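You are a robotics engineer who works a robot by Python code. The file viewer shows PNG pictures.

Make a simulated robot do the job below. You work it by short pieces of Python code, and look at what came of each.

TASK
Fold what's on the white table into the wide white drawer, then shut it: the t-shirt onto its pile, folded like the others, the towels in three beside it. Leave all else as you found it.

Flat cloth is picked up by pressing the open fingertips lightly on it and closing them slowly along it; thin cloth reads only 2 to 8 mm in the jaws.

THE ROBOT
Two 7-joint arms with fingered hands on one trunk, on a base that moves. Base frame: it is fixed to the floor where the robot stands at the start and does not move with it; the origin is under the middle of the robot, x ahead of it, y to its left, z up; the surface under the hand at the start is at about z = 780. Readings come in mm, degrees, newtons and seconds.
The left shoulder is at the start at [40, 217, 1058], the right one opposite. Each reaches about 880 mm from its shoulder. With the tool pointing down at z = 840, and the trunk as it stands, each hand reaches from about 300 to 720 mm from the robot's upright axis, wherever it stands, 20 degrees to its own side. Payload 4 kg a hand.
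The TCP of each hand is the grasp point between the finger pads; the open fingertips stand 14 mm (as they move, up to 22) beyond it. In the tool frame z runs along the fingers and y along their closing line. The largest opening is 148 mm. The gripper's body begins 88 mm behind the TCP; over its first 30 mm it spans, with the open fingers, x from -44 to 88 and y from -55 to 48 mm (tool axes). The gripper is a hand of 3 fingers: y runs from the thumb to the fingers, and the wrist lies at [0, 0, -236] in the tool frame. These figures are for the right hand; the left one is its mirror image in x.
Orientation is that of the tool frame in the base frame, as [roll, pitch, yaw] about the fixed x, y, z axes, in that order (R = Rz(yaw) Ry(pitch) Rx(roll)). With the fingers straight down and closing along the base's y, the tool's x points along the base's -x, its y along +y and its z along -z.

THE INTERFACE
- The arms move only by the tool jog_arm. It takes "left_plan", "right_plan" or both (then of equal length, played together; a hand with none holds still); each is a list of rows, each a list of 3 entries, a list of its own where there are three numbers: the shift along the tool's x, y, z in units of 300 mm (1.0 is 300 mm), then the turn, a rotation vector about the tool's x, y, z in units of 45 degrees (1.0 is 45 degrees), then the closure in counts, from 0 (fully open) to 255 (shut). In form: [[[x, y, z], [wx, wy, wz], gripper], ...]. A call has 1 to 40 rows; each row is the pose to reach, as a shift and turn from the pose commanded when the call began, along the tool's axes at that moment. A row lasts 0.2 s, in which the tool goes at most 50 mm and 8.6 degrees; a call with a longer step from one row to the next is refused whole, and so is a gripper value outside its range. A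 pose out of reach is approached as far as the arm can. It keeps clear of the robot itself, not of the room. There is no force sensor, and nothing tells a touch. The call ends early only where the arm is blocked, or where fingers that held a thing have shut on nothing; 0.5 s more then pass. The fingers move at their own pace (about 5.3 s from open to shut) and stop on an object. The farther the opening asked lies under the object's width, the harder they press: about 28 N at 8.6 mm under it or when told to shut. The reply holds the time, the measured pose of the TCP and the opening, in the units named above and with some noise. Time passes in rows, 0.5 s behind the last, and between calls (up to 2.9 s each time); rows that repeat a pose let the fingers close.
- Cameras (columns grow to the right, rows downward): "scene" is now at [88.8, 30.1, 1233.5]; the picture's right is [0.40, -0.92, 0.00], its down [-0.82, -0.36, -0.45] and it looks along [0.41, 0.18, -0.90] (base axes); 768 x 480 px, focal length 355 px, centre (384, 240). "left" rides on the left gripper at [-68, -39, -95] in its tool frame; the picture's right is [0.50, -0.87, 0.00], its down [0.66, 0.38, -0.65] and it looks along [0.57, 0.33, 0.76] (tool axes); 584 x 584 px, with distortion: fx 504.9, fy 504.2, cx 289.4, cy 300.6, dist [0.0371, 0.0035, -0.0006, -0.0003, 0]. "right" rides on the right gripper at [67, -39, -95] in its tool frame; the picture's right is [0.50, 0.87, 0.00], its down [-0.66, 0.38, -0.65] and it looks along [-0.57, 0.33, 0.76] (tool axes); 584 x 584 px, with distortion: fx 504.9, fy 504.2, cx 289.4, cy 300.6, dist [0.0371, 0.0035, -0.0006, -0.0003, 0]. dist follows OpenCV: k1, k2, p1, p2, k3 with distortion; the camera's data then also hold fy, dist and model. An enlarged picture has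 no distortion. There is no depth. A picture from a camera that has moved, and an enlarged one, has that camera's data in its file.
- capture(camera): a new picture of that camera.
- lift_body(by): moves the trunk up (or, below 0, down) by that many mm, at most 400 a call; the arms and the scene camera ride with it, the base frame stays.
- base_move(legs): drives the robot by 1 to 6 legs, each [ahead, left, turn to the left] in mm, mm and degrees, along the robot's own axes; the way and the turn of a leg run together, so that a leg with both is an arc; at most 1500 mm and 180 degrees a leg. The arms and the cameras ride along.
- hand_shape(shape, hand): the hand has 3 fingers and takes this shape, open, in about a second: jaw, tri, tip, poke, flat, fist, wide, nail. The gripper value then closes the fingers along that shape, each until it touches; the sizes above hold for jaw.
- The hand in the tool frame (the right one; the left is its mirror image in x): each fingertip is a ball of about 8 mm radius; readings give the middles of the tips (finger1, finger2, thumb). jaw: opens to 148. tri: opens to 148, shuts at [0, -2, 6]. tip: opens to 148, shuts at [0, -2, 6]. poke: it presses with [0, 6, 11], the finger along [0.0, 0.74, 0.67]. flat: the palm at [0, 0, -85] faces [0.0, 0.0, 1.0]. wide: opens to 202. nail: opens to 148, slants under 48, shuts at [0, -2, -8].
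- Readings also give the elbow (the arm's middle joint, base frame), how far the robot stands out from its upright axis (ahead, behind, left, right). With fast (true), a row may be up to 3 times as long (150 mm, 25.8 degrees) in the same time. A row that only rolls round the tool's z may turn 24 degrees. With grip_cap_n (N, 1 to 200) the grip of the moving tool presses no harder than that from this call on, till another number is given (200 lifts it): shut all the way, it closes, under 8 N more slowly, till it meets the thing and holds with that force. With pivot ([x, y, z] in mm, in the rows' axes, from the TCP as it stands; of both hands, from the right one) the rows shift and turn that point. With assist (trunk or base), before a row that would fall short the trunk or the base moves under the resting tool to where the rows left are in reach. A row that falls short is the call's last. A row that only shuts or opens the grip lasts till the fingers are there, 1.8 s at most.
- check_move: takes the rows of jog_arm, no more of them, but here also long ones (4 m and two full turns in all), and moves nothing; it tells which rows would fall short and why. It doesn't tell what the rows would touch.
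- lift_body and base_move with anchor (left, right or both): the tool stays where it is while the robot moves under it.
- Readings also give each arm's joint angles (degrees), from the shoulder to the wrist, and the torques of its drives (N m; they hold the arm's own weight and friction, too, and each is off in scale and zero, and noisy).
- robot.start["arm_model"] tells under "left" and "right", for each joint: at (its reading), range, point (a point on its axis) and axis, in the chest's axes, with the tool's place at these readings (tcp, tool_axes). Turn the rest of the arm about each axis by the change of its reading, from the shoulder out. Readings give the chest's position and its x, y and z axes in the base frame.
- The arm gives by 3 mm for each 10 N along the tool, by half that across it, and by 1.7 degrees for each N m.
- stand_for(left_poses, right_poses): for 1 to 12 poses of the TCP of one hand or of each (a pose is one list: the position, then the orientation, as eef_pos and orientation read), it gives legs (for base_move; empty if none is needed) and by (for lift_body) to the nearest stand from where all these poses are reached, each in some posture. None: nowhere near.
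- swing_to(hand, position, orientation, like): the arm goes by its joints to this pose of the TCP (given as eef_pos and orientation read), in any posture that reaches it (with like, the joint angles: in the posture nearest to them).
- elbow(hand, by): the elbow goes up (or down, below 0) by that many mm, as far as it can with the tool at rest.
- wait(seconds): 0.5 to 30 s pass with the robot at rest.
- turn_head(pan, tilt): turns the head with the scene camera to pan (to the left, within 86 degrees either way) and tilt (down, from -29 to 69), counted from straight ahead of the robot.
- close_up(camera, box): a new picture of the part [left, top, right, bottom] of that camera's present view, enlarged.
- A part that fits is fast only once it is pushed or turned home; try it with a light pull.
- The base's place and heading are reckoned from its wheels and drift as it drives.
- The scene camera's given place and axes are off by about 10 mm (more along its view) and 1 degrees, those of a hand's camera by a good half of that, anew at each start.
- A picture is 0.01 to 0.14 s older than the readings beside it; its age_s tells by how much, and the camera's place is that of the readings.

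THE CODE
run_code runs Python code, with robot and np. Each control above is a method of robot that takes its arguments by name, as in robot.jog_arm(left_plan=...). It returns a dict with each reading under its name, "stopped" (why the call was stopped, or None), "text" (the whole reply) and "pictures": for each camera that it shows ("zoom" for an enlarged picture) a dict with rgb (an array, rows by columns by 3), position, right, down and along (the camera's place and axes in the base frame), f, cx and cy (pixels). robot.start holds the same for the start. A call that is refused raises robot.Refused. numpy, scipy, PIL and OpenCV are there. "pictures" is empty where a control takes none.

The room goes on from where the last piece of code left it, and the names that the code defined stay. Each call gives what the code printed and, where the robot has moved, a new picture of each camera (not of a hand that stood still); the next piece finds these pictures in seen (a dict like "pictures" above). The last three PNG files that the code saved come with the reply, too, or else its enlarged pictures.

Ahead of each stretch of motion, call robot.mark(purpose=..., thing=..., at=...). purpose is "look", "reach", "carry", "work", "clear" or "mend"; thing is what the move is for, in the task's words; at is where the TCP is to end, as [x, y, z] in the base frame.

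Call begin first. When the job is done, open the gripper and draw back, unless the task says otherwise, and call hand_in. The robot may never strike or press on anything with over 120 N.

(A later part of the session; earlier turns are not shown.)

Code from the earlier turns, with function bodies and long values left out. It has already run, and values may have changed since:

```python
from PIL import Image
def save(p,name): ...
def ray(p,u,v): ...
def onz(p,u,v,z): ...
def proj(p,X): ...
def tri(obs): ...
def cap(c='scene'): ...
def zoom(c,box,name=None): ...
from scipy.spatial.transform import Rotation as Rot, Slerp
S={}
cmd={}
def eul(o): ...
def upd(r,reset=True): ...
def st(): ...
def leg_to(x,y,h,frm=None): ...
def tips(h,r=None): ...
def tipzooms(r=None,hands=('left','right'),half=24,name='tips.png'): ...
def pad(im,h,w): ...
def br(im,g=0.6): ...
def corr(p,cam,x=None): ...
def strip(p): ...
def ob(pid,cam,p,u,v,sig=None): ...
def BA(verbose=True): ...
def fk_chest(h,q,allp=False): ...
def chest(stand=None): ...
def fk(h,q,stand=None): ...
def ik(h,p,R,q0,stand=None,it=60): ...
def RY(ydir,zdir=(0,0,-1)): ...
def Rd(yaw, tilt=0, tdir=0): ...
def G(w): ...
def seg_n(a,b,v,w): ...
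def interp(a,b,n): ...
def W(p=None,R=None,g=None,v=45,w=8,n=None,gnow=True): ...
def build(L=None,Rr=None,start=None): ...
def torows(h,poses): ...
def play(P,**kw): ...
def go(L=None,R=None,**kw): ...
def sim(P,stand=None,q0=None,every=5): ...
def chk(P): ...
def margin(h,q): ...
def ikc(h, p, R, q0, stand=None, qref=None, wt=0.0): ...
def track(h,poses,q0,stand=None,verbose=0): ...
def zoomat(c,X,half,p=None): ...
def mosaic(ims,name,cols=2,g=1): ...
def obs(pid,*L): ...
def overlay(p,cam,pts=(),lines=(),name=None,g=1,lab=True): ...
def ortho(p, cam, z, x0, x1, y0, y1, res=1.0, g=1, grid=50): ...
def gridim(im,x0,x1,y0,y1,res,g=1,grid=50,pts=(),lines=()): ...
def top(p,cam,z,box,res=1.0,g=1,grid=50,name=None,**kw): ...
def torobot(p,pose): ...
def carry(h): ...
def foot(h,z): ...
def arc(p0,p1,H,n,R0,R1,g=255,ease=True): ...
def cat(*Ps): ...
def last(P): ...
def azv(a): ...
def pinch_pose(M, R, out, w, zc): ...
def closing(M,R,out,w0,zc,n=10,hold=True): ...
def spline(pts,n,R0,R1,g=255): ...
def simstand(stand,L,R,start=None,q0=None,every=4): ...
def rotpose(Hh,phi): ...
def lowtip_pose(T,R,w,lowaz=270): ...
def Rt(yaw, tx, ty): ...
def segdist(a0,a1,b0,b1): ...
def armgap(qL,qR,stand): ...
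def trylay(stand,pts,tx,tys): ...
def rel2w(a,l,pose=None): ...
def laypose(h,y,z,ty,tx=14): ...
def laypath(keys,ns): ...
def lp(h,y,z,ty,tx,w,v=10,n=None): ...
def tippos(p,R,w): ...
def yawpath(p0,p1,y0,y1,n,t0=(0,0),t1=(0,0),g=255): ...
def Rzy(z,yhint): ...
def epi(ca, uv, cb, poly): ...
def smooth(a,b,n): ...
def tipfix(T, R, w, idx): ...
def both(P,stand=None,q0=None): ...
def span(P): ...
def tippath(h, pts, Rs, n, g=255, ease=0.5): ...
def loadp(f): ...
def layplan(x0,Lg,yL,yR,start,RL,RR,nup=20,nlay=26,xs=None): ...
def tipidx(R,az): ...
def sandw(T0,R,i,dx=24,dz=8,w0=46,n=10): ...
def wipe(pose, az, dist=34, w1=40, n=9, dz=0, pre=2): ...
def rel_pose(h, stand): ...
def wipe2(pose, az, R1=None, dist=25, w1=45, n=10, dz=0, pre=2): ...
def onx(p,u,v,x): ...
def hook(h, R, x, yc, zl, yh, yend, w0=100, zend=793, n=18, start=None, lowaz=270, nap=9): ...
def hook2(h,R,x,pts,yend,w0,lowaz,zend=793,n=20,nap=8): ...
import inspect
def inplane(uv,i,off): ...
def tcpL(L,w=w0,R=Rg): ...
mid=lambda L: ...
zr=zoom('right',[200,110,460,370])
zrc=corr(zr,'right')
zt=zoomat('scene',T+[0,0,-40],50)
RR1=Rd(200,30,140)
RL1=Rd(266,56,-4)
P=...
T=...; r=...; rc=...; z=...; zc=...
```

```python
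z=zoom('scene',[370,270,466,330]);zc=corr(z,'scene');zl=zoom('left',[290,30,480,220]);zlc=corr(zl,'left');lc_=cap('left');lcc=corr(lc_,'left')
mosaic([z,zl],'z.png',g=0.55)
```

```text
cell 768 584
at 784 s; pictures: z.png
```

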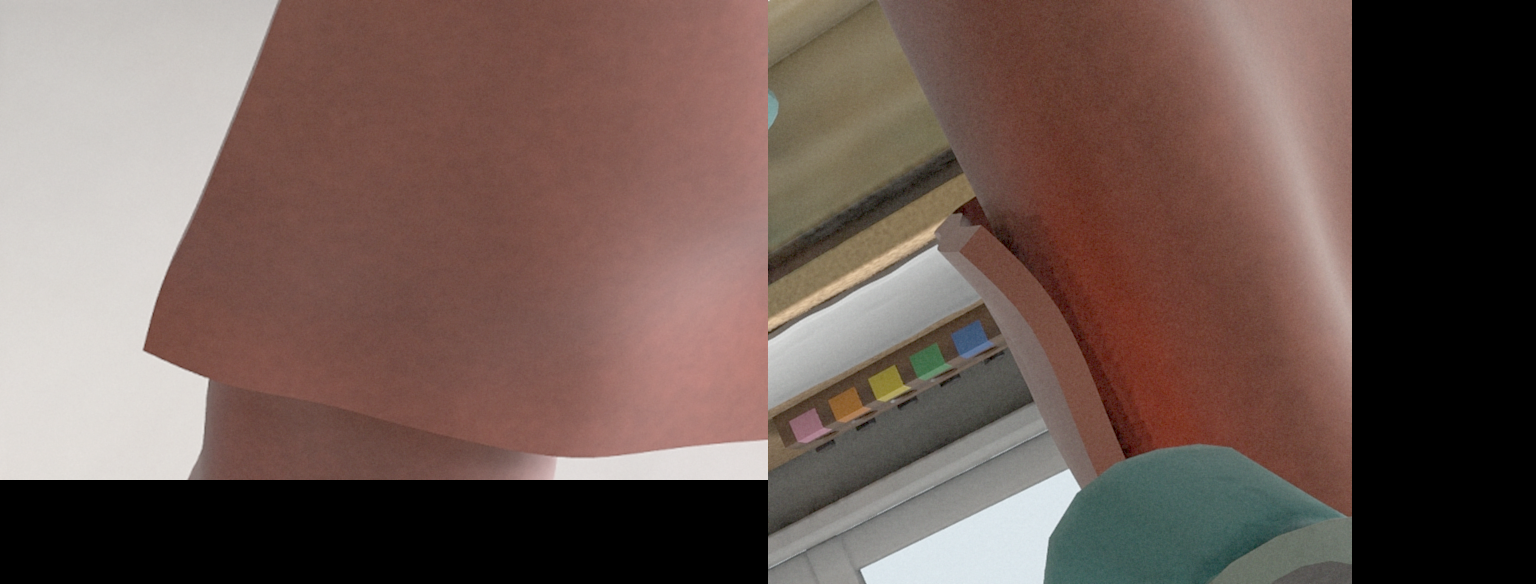

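```python
C,e=tri([(zc,145,348),(zlc,198,240)]);print('corner',C.round(1),e,np.linalg.norm(C-T).round())
hs=[(145,348),(162,285),(200,195),(240,100),(280,0)]
for uv in [(245,283),(285,345),(315,410),(335,460)]:
    print('hem',uv,*[np.round(a,1) for a in epi(zlc,uv,zc,hs)])
for uv in [(205,378),(330,408),(450,440),(560,457)]:
    print('low hem',uv,*[np.round(a,1) for a in epi(zc,uv,zlc,[(198,240),(180,232),(185,215),(200,205)])])
# silhouette of the body behind
for uv in [(115,0),(170,110),(215,215)]:
    o,d=ray(zlc,*uv);print('body edge',uv,[(o+d*(x-o[0])/d[0]).round() for x in (-640,-620,-600)])
o,d=ray(zc,205,400);print([(o+d*(y-o[1])/d[1]).round() for y in (470,490,510,530)])
o,d=ray(zc,195,470);print([(o+d*(y-o[1])/d[1]).round() for y in (470,490,510,530)])
print(lcc['position'].round(), tips('left').round())
```

```text
corner [-667.   480.6 1046.9] [1.5, 1.5] 291.0
hem (245, 283) [-664.2  484.9 1055.4] 0.9
hem (285, 345) [-661.4  486.1 1064.8] 1.2
hem (315, 410) [-659.1  486.1 1074.3] 2.5
hem (335, 460) [-656.4  485.6 1081.5] 2.5
low hem (205, 378) [-656.9  475.4 1041.3] 25.9
low hem (330, 408) [-634.5  471.3 1034.9] 29.7
low hem (450, 440) [-612.7  466.9 1028.3] 36.2
low hem (560, 457) [-592.4  464.5 1023.7] 29.5
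body edge (115, 0) [array([-640.,  481., 1004.]), array([-620.,  478.,  997.]), array([-600.,  475.,  989.])]
body edge (170, 110) [array([-640.,  482., 1023.]), array([-620.,  479., 1016.]), array([-600.,  477., 1010.])]
body edge (215, 215) [array([-640.,  482., 1039.]), array([-620.,  479., 1035.]), array([-600.,  477., 1030.])]
[array([-658.,  470., 1042.]), array([-655.,  490., 1014.]), array([-652.,  510.,  985.]), array([-650.,  530.,  957.])]
[array([-659.,  470., 1021.]), array([-657.,  490.,  991.]), array([-654.,  510.,  961.]), array([-651.,  530.,  931.])]
[-884.  513. 1100.] [[-784.  445. 1075.]
 [-750.  443. 1124.]
 [-763.  496. 1100.]]
at 784 s; pictures: none, as the robot has not moved
```

```python
RL2=Rd(262,58,-8);iT=tipidx(RL2,82);w1=32
midL=lambda X,w=w1: tipfix(X,RL2,w,iT)+RL2.apply([0,0,6])
P={'left':tippath('left',[midL([-715,502,1072]),midL([-680,499,1059]),midL([-654,497,1056])],[(0.5,RL2),(1,RL2)],10,g=G(w1),ease=0.7)}
both(P);print(tippos(P['left'][-1][0],RL2,w1).round())
robot.mark(purpose='reach',thing='red towel',at=list(P['left'][-1][0].round()))
r=play(P)
z=zoom('scene',[340,260,460,335]);l=cap('left');mosaic([z,l],'z.png',g=0.6);print(tips('left').round())
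```

```text
left err 0 margin 28 [84, 36, -94, 109, -69, 41, 32] | 
[[-648.  459. 1074.]
 [-670.  462. 1038.]
 [-654.  497. 1056.]]
left: at [-662.8  473.2 1059.2] err [-0.4 -0.2  0. ] 0.1deg width 31.4 q [85.0, 36.0, -95.0, 110.0, -68.0, 40.0, 33.0]
cell 768 584
[[-671.  462. 1039.]
 [-649.  459. 1074.]
 [-655.  497. 1056.]]
at 787 s; pictures: scene, left, z.png
```

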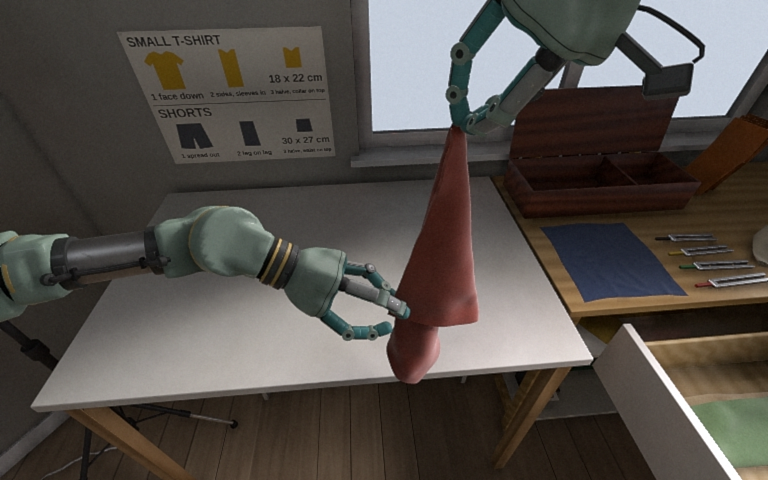

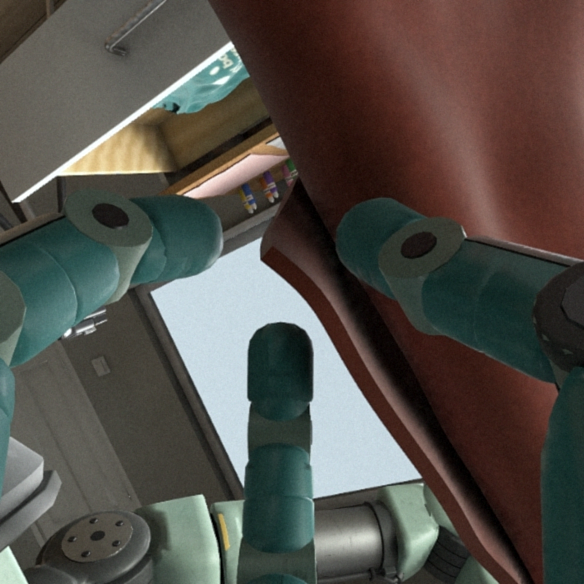

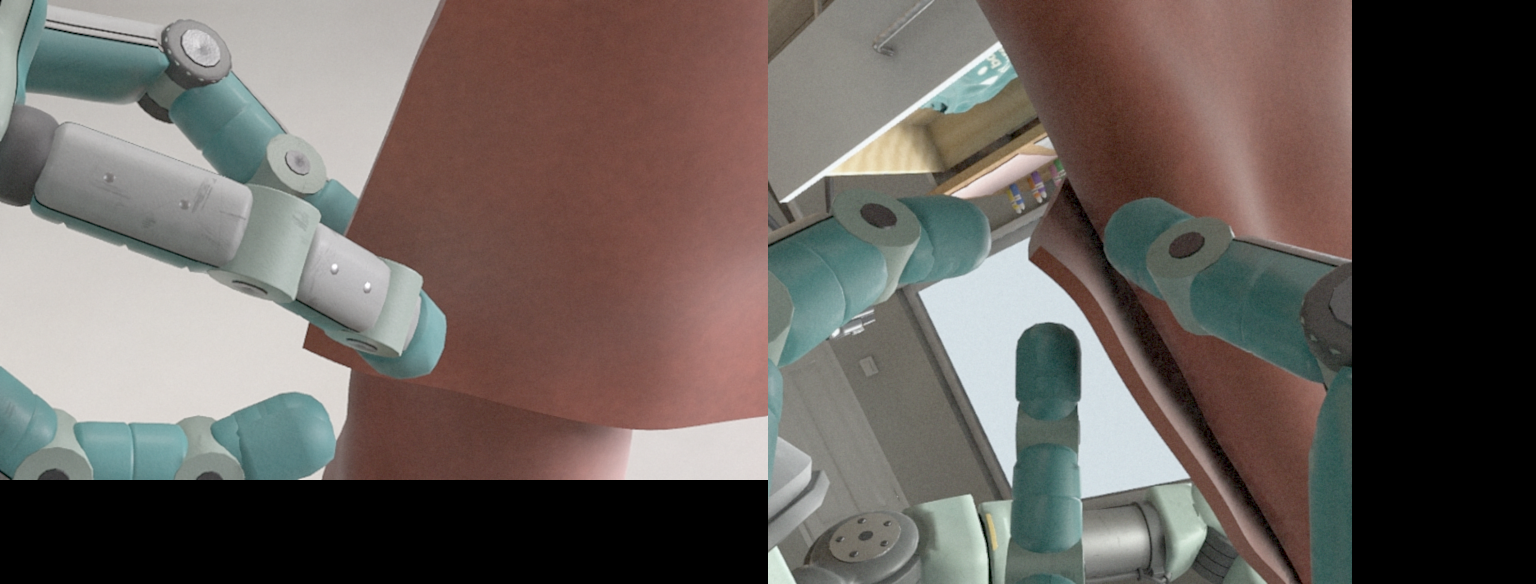

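```python
A=np.array([-654,497,1056.]);B=np.array([-652,490,1056.]);rows=[];n=7
for k in range(1,n+1):
    t=k/n;w=w1*(1-t);rows.append((tipfix(A+(B-A)*t,RL2,min(w1,w+6),iT),RL2,G(w)))
rows+=[(tipfix(B,RL2,2,iT),RL2,255)]*3
robot.mark(purpose='reach',thing='red towel',at=list(rows[-1][0].round()))
r=play({'left':rows},grip_cap_n=22)
z=zoom('scene',[340,260,460,335]);l=cap('left');mosaic([z,l],'z.png',g=0.6);print(tips('left').round(),S['left_fingertips'])
```

```text
left: at [-658.8  480.8 1059.4] err [-0.4 -0.5  0.2] 0.1deg width 11.5 q [85.0, 36.0, -95.0, 108.0, -68.0, 41.0, 32.0]
cell 768 584
[[-660.  479. 1052.]
 [-655.  477. 1063.]
 [-654.  490. 1058.]] [[-6.7, 2.2, 3.7], [5.5, 3.5, 1.6], [0.4, -9.6, 4.1]]
at 789 s; pictures: scene, left, z.png
```

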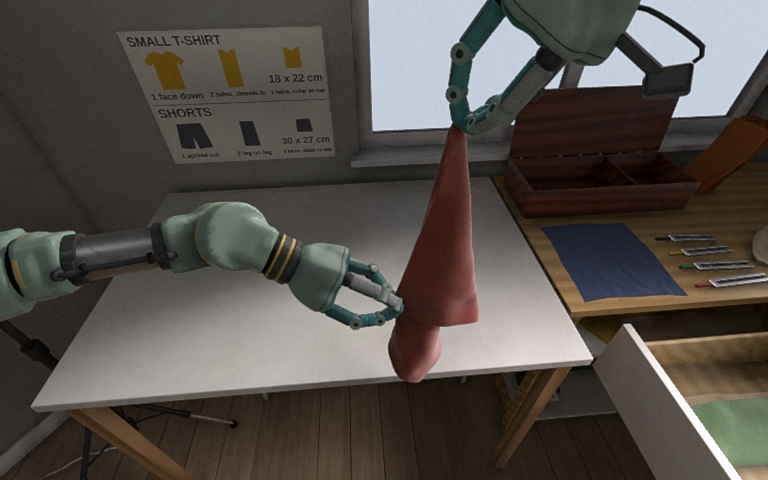

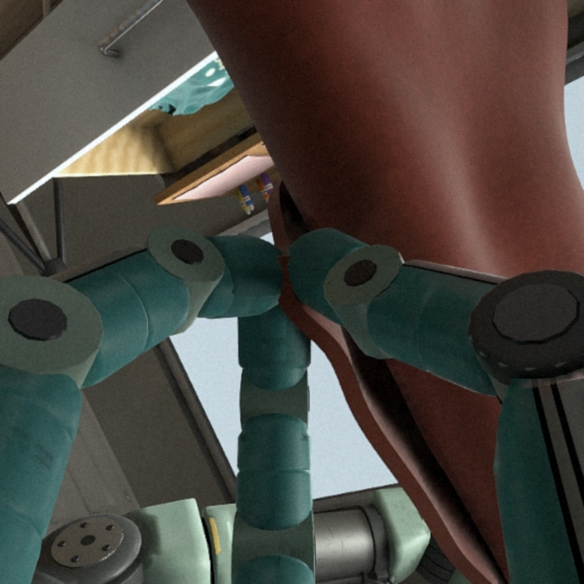

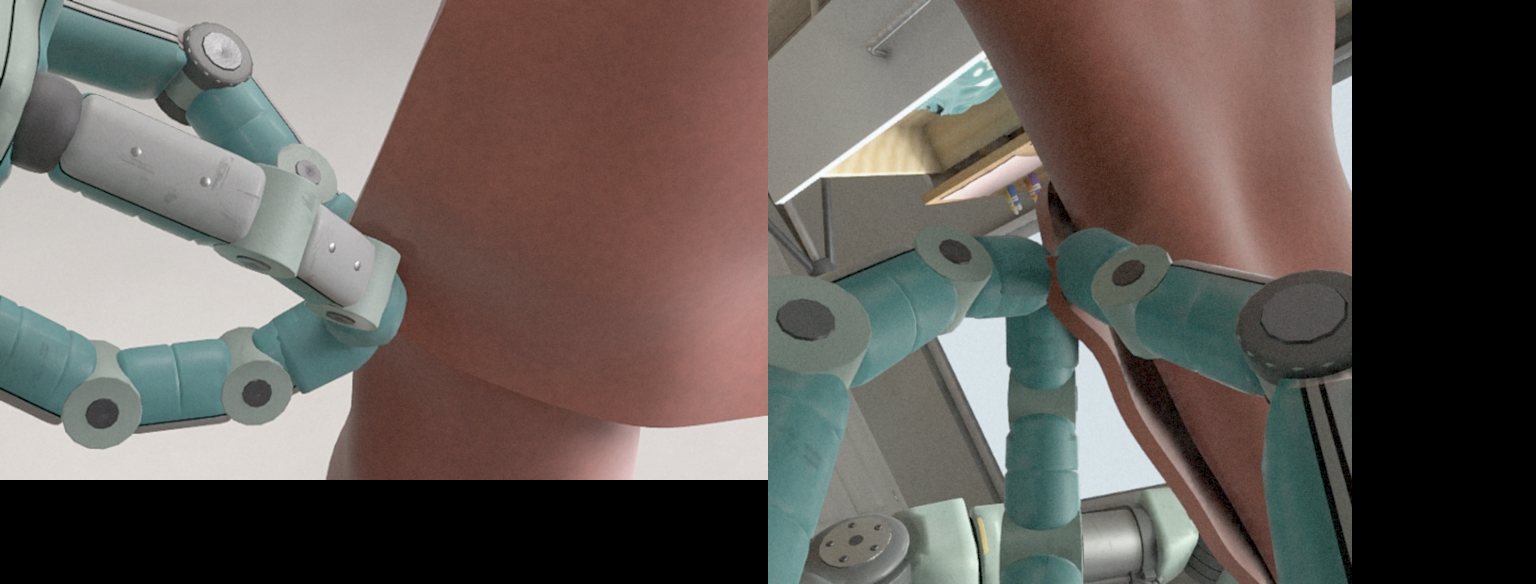

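```python
XC=-706;SP=268
RLs=Rd(255,12,30);RRs=Rd(145,35,165)
tl=cmd['left'][0]+cmd['left'][1].apply([0,0,6]);tr=cmd['right'][0]+cmd['right'][1].apply([0,0,6]);print(tl,tr,np.linalg.norm(tl-tr))
n=20;rowsL=[];rowsR=[]
slL=Slerp([0,1],Rot.concatenate([cmd['left'][1],RLs]));slR=Slerp([0,1],Rot.concatenate([cmd['right'][1],RRs]))
d0=tl-tr;ph0=np.arctan2(-d0[2],-d0[0]);L0=np.linalg.norm(d0)
for k in range(1,n+1):
    t=k/n;s=0.3*t+0.7*(1-np.cos(np.pi*t))/2
    pr=tr+(np.array([XC+SP/2,488,1205])-tr)*np.array([s,s,s**1.6]);ph=ph0*(1-s);Ls=L0+(SP-L0)*s-10*np.sin(np.pi*s)
    pl=pr+np.array([-Ls*np.cos(ph),d0[1]*(1-s),-Ls*np.sin(ph)])
    rowsL.append((pl-slL(s).apply([0,0,6]),slL(s),255));rowsR.append((pr-slR(s).apply([0,0,6]),slR(s),255))
PS={'left':rowsL,'right':rowsR};q=both(PS);print(span(PS));r=chk(PS)
```

```text
[-653.3  480.6 1056. ] [-588.  492. 1321.] 273.1704864683951
left err 0 margin 32 [130, 38, -109, 109, -86, 89, 23] | right err 0 margin 18 [72, 37, -28, 116, -131, 135, 150] | gap 342
[273, 272, 270, 269, 267, 265, 264, 262, 261, 261, 261, 261, 262, 263, 264, 265, 266, 267, 267, 268]
every row is in reach
left fingertips at the last pose, as now bent (base frame): [[-847.0, 485.0, 1207.0], [-837.0, 481.0, 1209.0], [-838.0, 496.0, 1208.0]]
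right fingertips at the last pose, as now bent (base frame): [[-574.0, 484.0, 1208.0], [-574.0, 494.0, 1209.0], [-567.0, 482.0, 1202.0]]
at 790 s; pictures: scene
```

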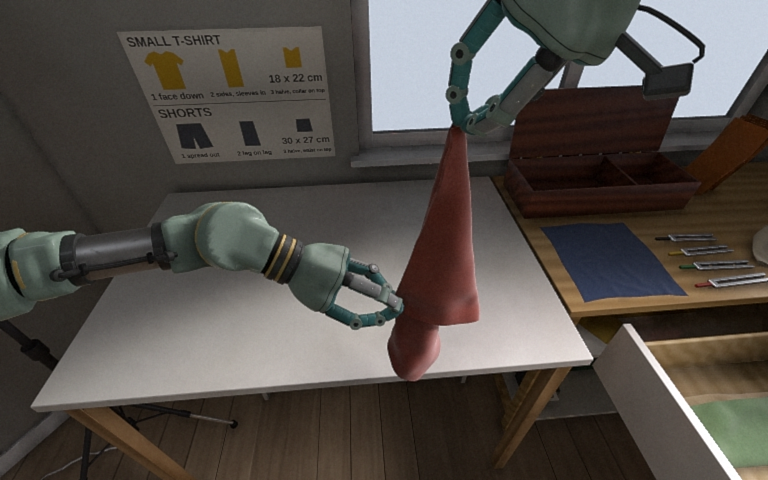

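```python
robot.mark(purpose='work',thing='red towel',at=[XC+SP/2,488,1205])
r=play(PS)
c=cap('scene');z=zoomat('scene',[XC,488,1040],140,c);Image.fromarray(br(z['rgb'],0.6)).save('z.png')
print(S['left_fingertips'],S['right_fingertips'])
```

```text
left: at [-840.8  487.  1210.8] err [ 0.3 -0.4 -0.1] 0.2deg width 11.5 q [130.0, 38.0, -109.0, 110.0, -86.0, 89.0, 24.0]
right: at [-568.9  486.6 1210.2] err [-0.2 -0.5  0.3] 0.4deg width 3.0 q [95.0, 53.0, -65.0, 117.0, -99.0, 95.0, 166.0]
[[-6.7, 2.2, 3.7], [5.5, 3.5, 1.6], [0.4, -9.6, 4.1]] [[3.7, 0.9, 4.4], [-4.1, 6.3, 4.4], [0.1, -8.1, 4.4]]
at 794 s; pictures: scene, right, left, z.png
```

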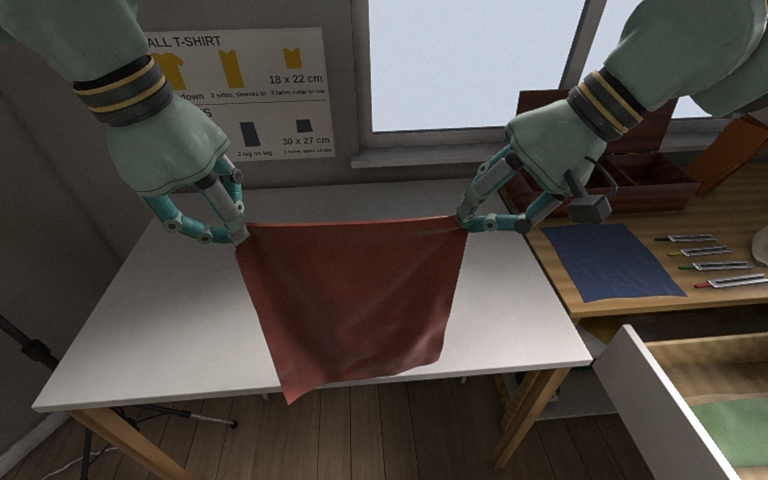

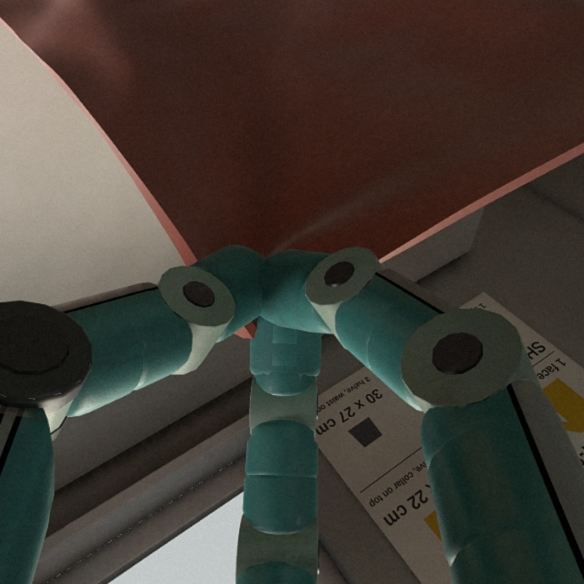

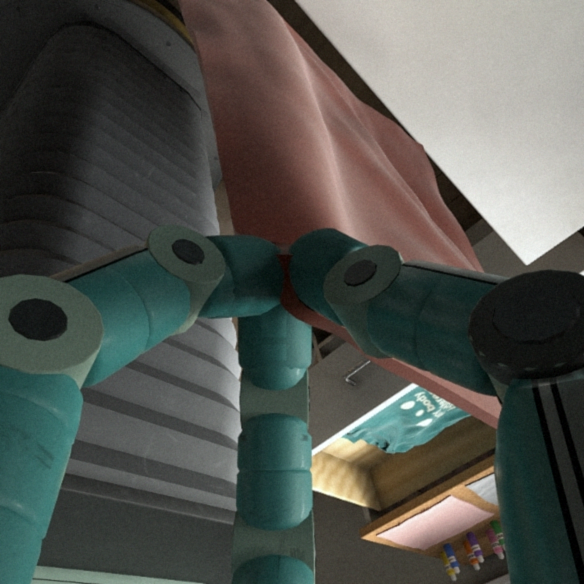

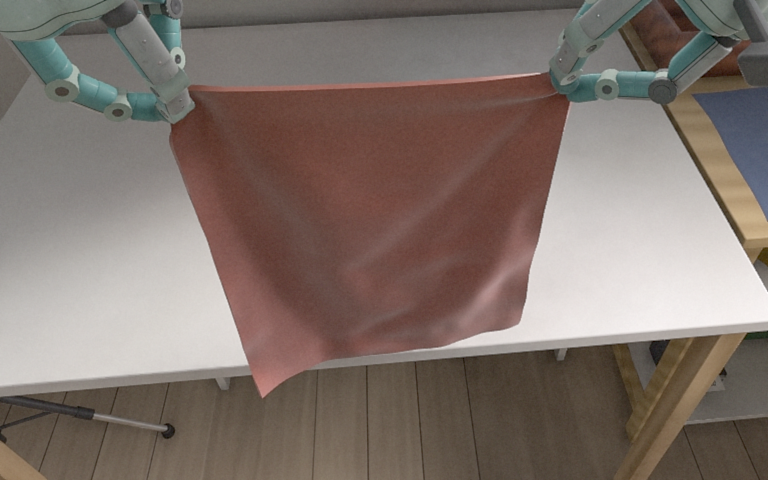

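```python
c=cap('scene');cc=corr(c,'scene');l=cap('left');lcc=corr(l,'left')
z=zoom('scene',[250,310,490,420]);zc=corr(z,'scene')
top(c,'scene',780,(-1100,-200,420,700),0.8,g=0.8,name='t.png');Image.fromarray(br(z['rgb'],0.6)).save('z.png')
print([onz(lcc,u,v,780).round() for u,v in [(297,0),(410,131),(528,263)]])
```

```text
[array([-745.,  525.,  780.]), array([-552.,  525.,  780.]), array([-223.,  527.,  780.])]
at 797 s; pictures: t.png, z.png
```

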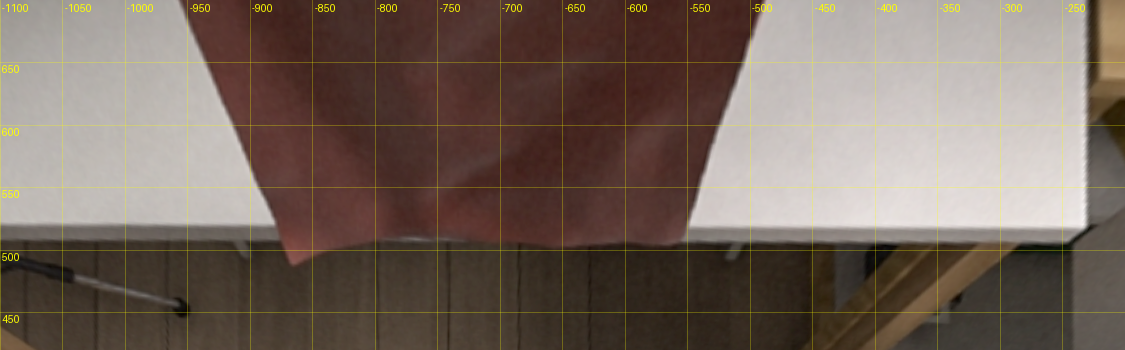

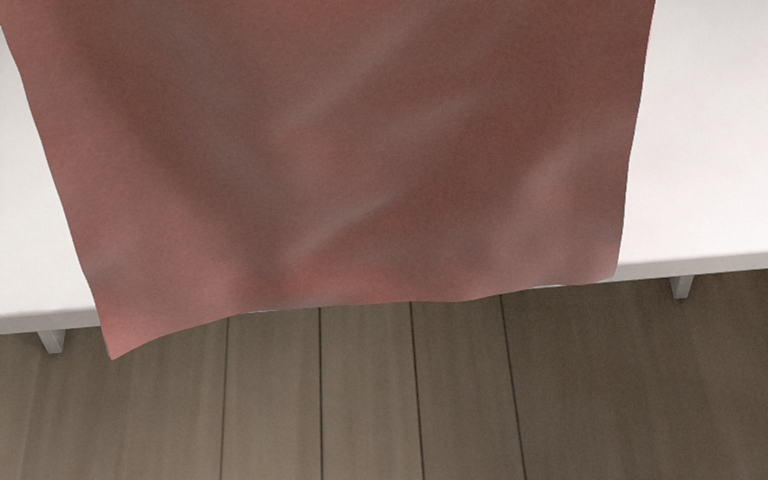

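```python
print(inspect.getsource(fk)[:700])
YE=522;SP=270
def lay(st):
    pts=[(YE+18,1107),(YE+85,1062),(YE+155,1003),(YE+220,943),(YE+278,892)]
    RL_=Rd(248,34,85);RR_=Rd(150,42,128)
    return {'left':tippath(st['left'],[(XC-SP/2,y,z) for y,z in pts],[(1,RL_)],20,ease=0.6),
            'right':tippath(st['right'],[(XC+SP/2,y,z) for y,z in pts],[(1,RR_)],20,ease=0.6)}
def back(st,ye=YE+124):
    pts=[(YE+255,893),(YE+204,888),(YE+161,858),(ye+8,823),(ye,803)]
    return {'left':tippath(st['left'],[(XC-SP/2,y,z) for y,z in pts],[(1,Rd(240,24,75))],16,ease=0.6),
            'right':tippath(st['right'],[(XC+SP/2,y,z) for y,z in pts],[(1,Rd(155,32,140))],16,ease=0.6)}
RLh=Rd(178,35,58);RRh=Rd(362,35,122)
for ch in (1157,1100,1040):
    stand=(*S['robot x, y, heading'],ch)
    st={h:(np.r_[cmd[h][0][:2],1117],cmd[h][1],255) for h in cmd}
    A=lay(st);B=back(last(A));print(ch);q=both(cat(A,B),stand)
    for h,Rh,x in(('left',RLh,XC-125),('right',RRh,XC+125)):
        print('  hook',h,track(h,[(np.array([x,530,800.]),Rh,0)],[115,40,-100,115,-110,90,0],stand)[:2],end='')
    print()
```

```text
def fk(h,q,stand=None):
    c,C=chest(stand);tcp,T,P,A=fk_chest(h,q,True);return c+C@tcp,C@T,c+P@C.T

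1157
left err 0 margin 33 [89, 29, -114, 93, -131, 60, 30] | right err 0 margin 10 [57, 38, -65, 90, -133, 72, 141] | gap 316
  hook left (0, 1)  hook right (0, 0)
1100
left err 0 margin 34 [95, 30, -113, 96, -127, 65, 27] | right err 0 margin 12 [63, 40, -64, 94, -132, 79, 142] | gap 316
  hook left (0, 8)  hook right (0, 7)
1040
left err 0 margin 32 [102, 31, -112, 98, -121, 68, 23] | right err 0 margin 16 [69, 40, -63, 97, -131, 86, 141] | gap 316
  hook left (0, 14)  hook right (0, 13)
at 797 s; pictures: none, as the robot has not moved
```

```python
robot.mark(purpose='work',thing='red towel',at=[XC+SP/2,YE+278,895])
r=upd(robot.lift_body(by=-92));print(S['left_eef_pos'],S['right_eef_pos'],S['chest position'])
A=lay({h:(*cmd[h],255) for h in cmd});print(span(A));r=chk(A)
if 'every row' in r['text']:
    r=play(A)
    c=cap('scene');z=zoomat('scene',[XC,600,800],110,c);Image.fromarray(br(z['rgb'],0.6)).save('z.png')
    top(z,'scene',783,(XC-220,XC+220,440,800),0.6,g=0.7,grid=20,name='t.png')
```

```text
[-840.7, 486.1, 1119.1] [-568.6, 486.1, 1118.2] [-703.1, 48.6, 1157.4]
[268, 269, 269, 270, 270, 270, 270, 270, 270, 270, 270, 270, 270, 270, 270, 270, 270, 270, 270, 270]
every row is in reach
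left fingertips at the last pose, as now bent (base frame): [[-849.0, 799.0, 894.0], [-839.0, 794.0, 893.0], [-838.0, 808.0, 900.0]]
right fingertips at the last pose, as now bent (base frame): [[-572.0, 795.0, 892.0], [-571.0, 803.0, 897.0], [-564.0, 796.0, 886.0]]
left: at [-842.5  798.1  897.5] err [-1.2  1.4  0.5] 0.3deg width 11.5 q [96.0, 16.0, -117.0, 61.0, -114.0, 52.0, 20.0]
right: at [-567.4  795.9  894.8] err [ 1.1 -0.9 -1.7] 0.5deg width 3.0 q [74.0, 28.0, -73.0, 62.0, -118.0, 58.0, 135.0]
at 805 s; pictures: scene, right, left, z.png, t.png
```

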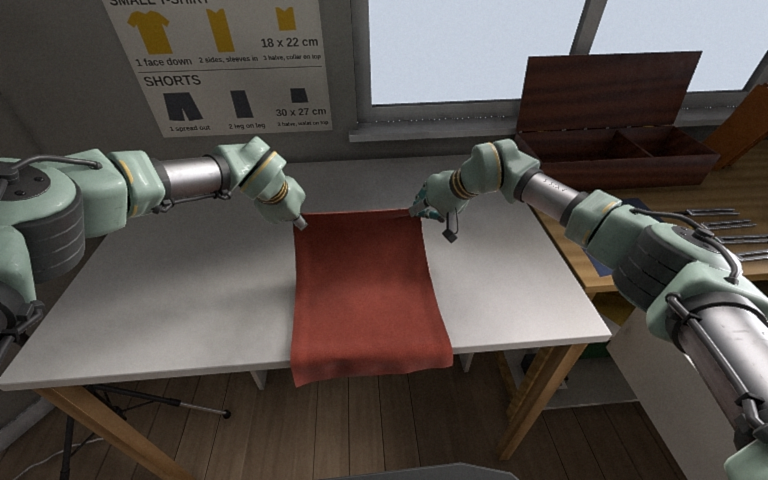

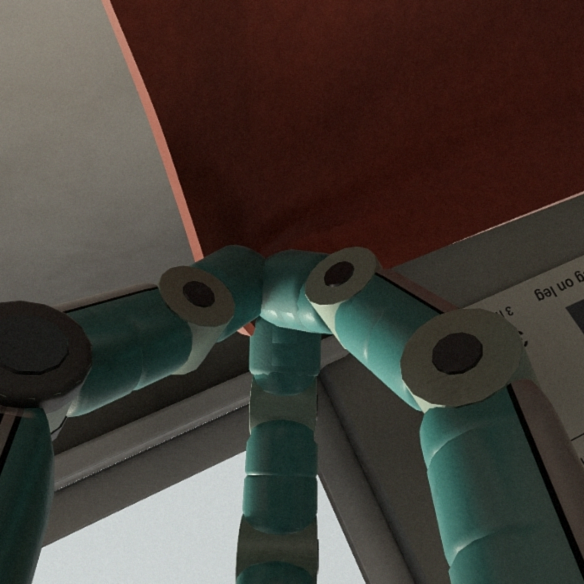

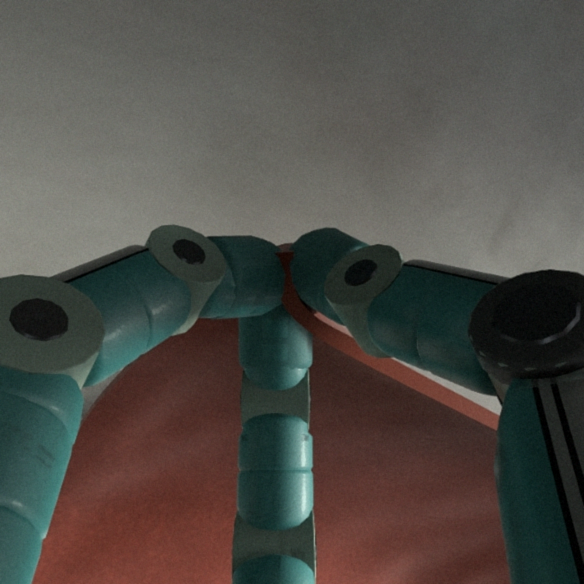

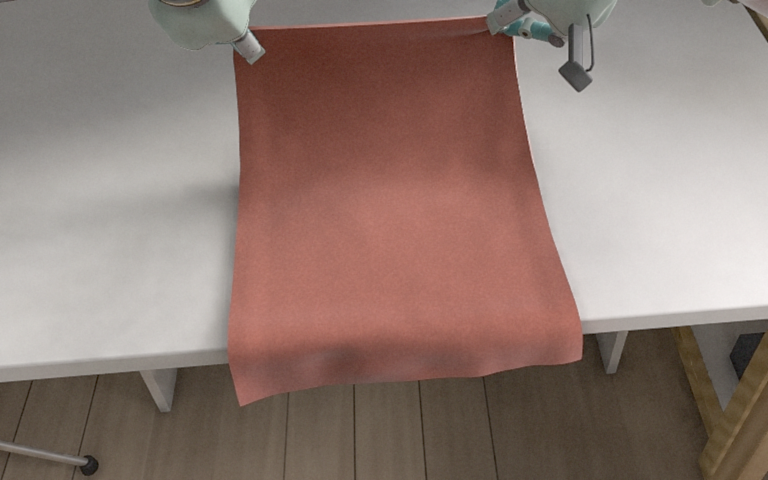

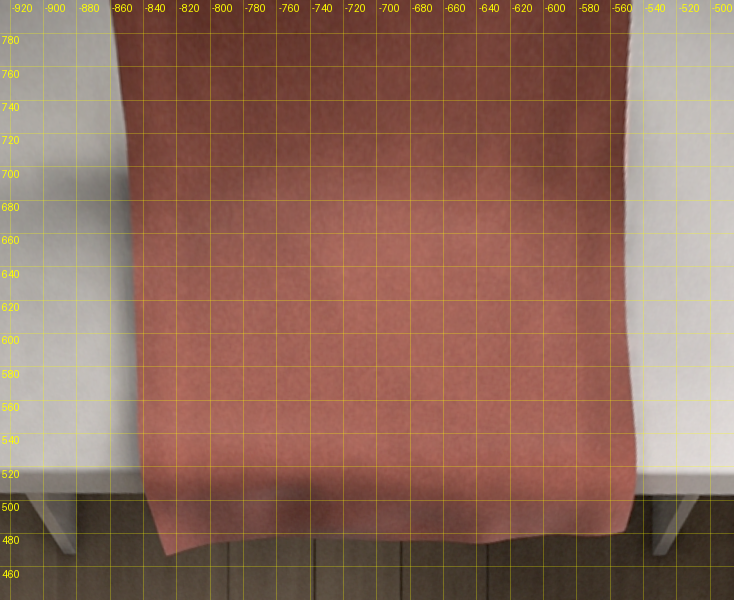

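```python
P={h:smooth((*cmd[h],255),(cmd[h][0]+[0,25 if h=='left' else 22,-1],cmd[h][1],255),5) for h in cmd}
r=chk(P)
if 'every row' in r['text']:
    robot.mark(purpose='work',thing='red towel',at=list(P['right'][-1][0].round()))
    r=play(P)
    c=cap('scene');z=zoomat('scene',[XC,600,800],110,c);Image.fromarray(br(z['rgb'],0.6)).save('z.png')
    top(z,'scene',783,(XC-220,XC+220,440,800),0.6,g=0.7,grid=20,name='t.png')
```

```text
every row is in reach
left fingertips at the last pose, as now bent (base frame): [[-848.0, 824.0, 893.0], [-839.0, 819.0, 892.0], [-838.0, 833.0, 899.0]]
right fingertips at the last pose, as now bent (base frame): [[-572.0, 817.0, 891.0], [-571.0, 825.0, 896.0], [-564.0, 818.0, 885.0]]
left: at [-842.3  823.7  896.4] err [-1.   2.   0.4] 0.4deg width 11.5 q [93.0, 12.0, -114.0, 49.0, -108.0, 52.0, 9.0]
right: at [-567.2  818.6  893.6] err [ 1.3 -0.2 -1.9] 0.4deg width 3.0 q [75.0, 23.0, -72.0, 51.0, -114.0, 58.0, 127.0]
at 806 s; pictures: scene, right, left, z.png, t.png
```

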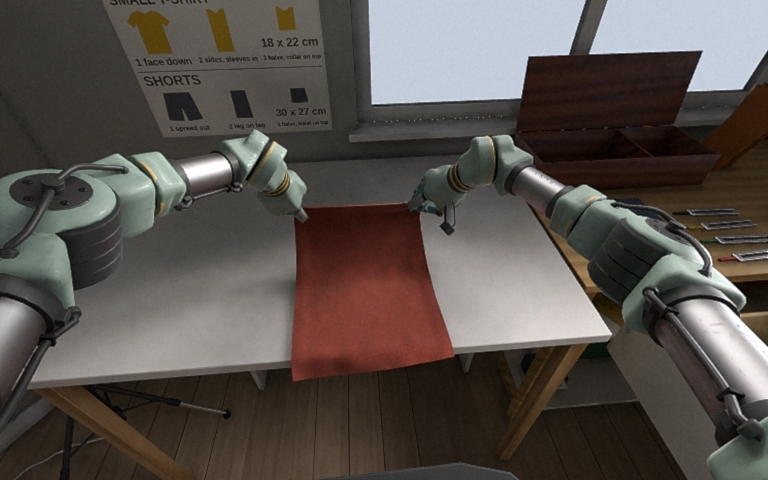

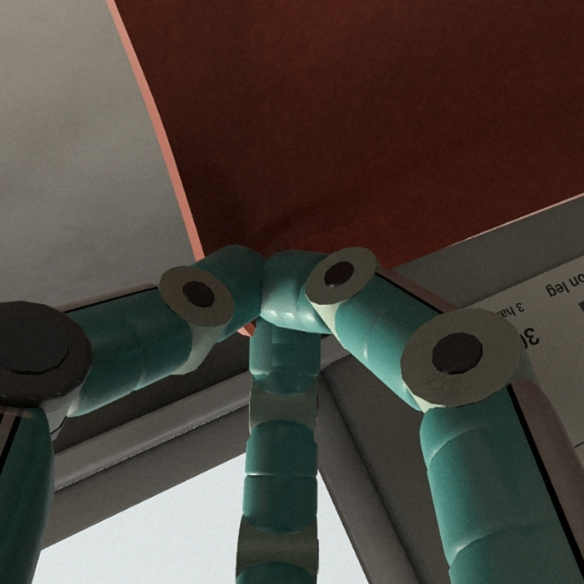

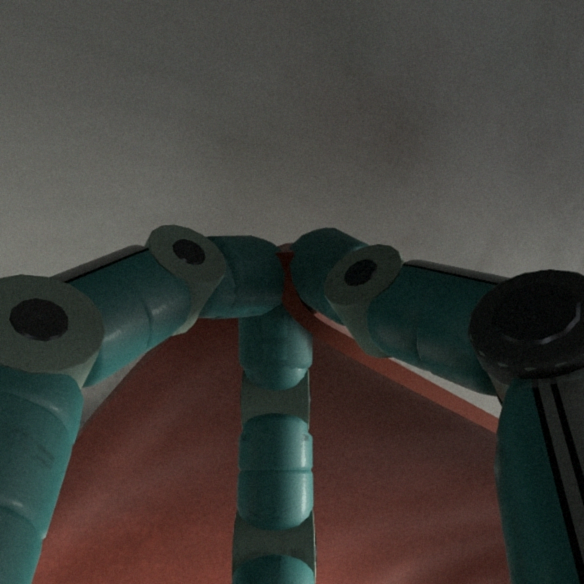

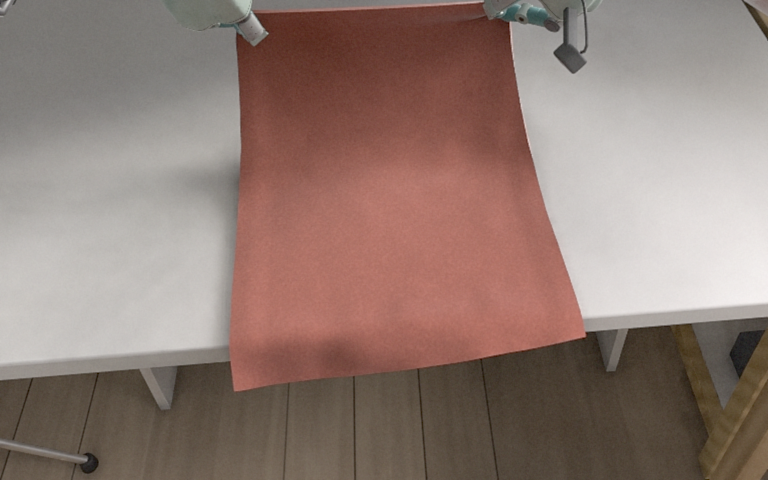

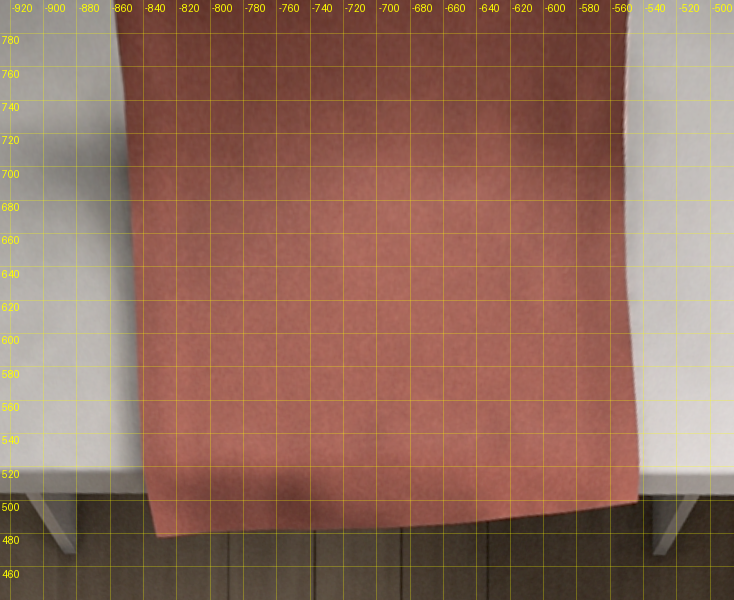

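```python
def backp(h,x0,x1,ye,Rend):
    pts=[(YE+262,894),(ye+80,887),(ye+36,858),(ye+8,823),(ye,803)]
    xs=np.linspace(x0,x1,6)[1:]
    return tippath(h,[(x,y,z) for x,(y,z) in zip(xs,pts)],[(1,Rend)],18,ease=0.6)
RLf=Rd(240,24,75);RRf=Rd(155,30,140)
B={'left':backp('left',-841,-832,639,RLf),'right':backp('right',-571,-561,651,RRf)}
both(B);print(span(B));r=chk(B)
if 'every row' in r['text']:
    robot.mark(purpose='work',thing='red towel',at=list(B['right'][-1][0].round()))
    r=play(B)
    c=cap('scene');z=zoomat('scene',[XC+10,630,800],100,c);Image.fromarray(br(z['rgb'],0.6)).save('z.png')
    top(z,'scene',790,(XC-220,XC+220,440,800),0.6,g=0.7,grid=20,name='t.png')
    print(tips('left').round(),tips('right').round())
```

```text
left err 0 margin 31 [89, 29, -114, 95, -133, 61, 32] | right err 0 margin 30 [61, 38, -69, 89, -131, 72, 141] | gap 316
[270, 270, 270, 270, 270, 270, 271, 271, 271, 271, 271, 271, 271, 271, 271, 271, 271, 271]
every row is in reach
left fingertips at the last pose, as now bent (base frame): [[-839.0, 639.0, 805.0], [-830.0, 633.0, 804.0], [-828.0, 648.0, 809.0]]
right fingertips at the last pose, as now bent (base frame): [[-563.0, 646.0, 804.0], [-563.0, 655.0, 807.0], [-554.0, 647.0, 799.0]]
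left: at [-833.   637.8  808.5] err [-0.4  1.2  0. ] 0.5deg width 11.5 q [94.0, 27.0, -123.0, 96.0, -130.0, 55.0, 39.0]
right: at [-558.2  647.4  807.1] err [ 0.5 -1.7 -1.1] 0.4deg width 3.0 q [67.0, 40.0, -80.0, 90.0, -124.0, 64.0, 148.0]
[[-838.  639.  804.]
 [-830.  633.  805.]
 [-828.  647.  809.]] [[-562.  646.  803.]
 [-563.  655.  807.]
 [-553.  646.  799.]]
at 811 s; pictures: scene, right, left, z.png, t.png
```

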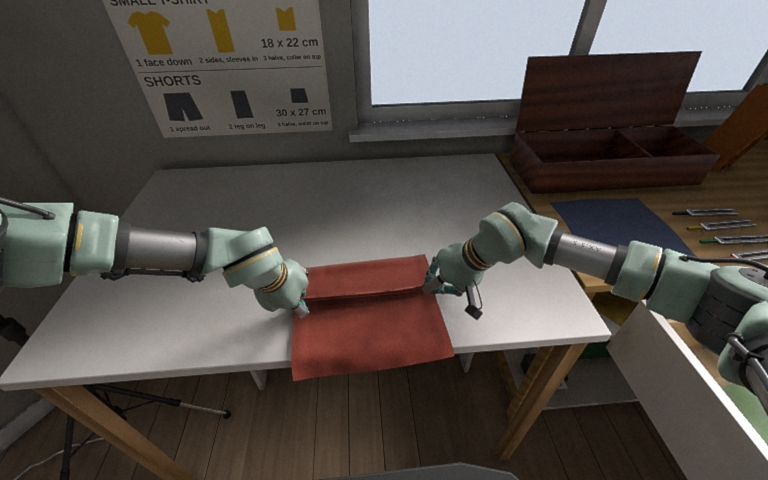

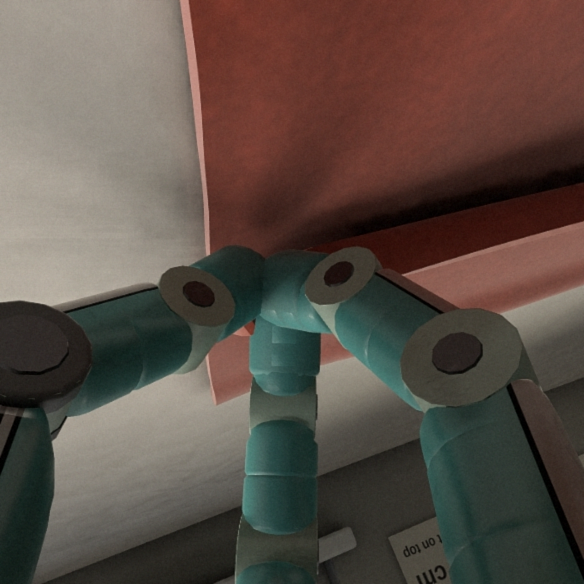

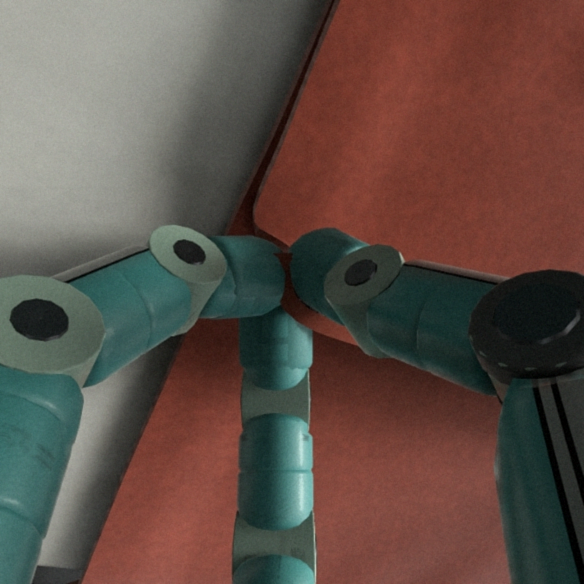

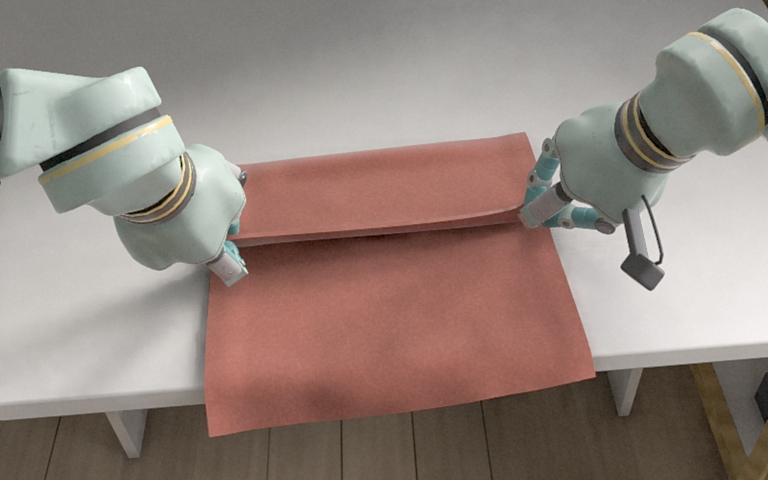

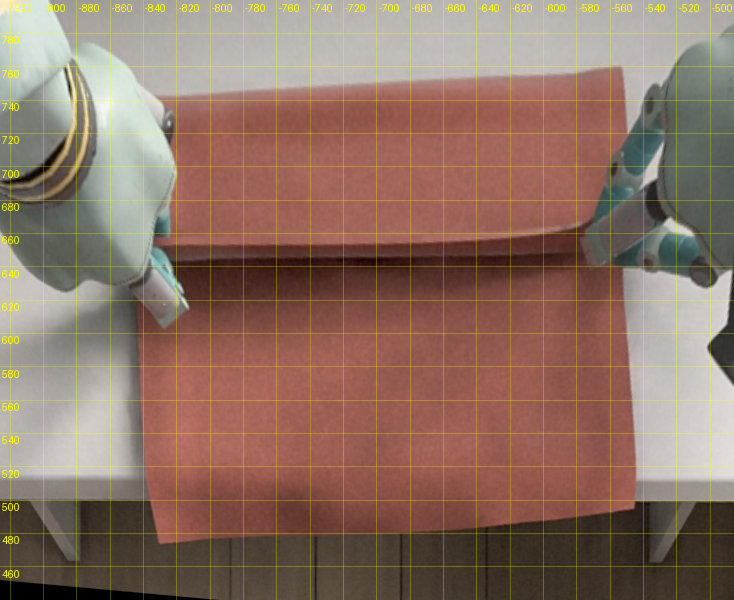

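```python
def rel(h,sx,R1):
    p0,R0=cmd[h];t0=p0+R0.apply([0,0,6]);sl=Slerp([0,1],Rot.concatenate([R0,R1]));rows=[]
    for k,(dx,dy,dz) in enumerate([(0,-4,0),(0,-7,1),(0,-9,3),(1,-11,6),(2,-14,9),(4,-19,12),(6,-26,16),(7,-34,24),(6,-42,36),(4,-48,50)]):
        R=sl((k+1)/10);rows.append((t0+[sx*dx,dy,dz]-R.apply([0,0,6]),R,255 if k==0 else G(44)))
    return rows
P={'left':rel('left',-1,Rd(225,27,72)),'right':rel('right',1,Rd(175,30,135))}
both(P)
for h in P: print(h,[round(tippos(p,R,min(44,4+5.6*max(0,k-1.5)))[:,2].min()) for k,(p,R,g) in enumerate(P[h])])
robot.mark(purpose='clear',thing='red towel',at=list(P['right'][-1][0].round()))
r=play(P,grip_cap_n=200)
c=cap('scene');z=zoomat('scene',[XC+10,630,800],100,c);Image.fromarray(br(z['rgb'],0.6)).save('z.png')
top(z,'scene',788,(XC-220,XC+220,440,800),0.6,g=0.7,grid=20,name='t.png');
```

```text
left err 0 margin 25 [97, 35, -117, 112, -139, 64, 28] | right err 0 margin 28 [70, 46, -79, 106, -133, 73, 136] | gap 320
left [800, 801, 802, 804, 806, 808, 811, 818, 828, 841]
right [798, 799, 801, 802, 804, 806, 809, 816, 828, 841]
left: at [-837.7  589.3  858.3] err [-0.9  0.9 -0. ] 0.2deg width 43.7 q [103.0, 32.0, -126.0, 112.0, -137.0, 56.0, 36.0]
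right: at [-554.7  599.5  857.3] err [ 0.2 -1.4 -0.9] 0.3deg width 45.5 q [74.0, 47.0, -86.0, 107.0, -130.0, 68.0, 141.0]
at 813 s; pictures: scene, right, left, z.png, t.png
```

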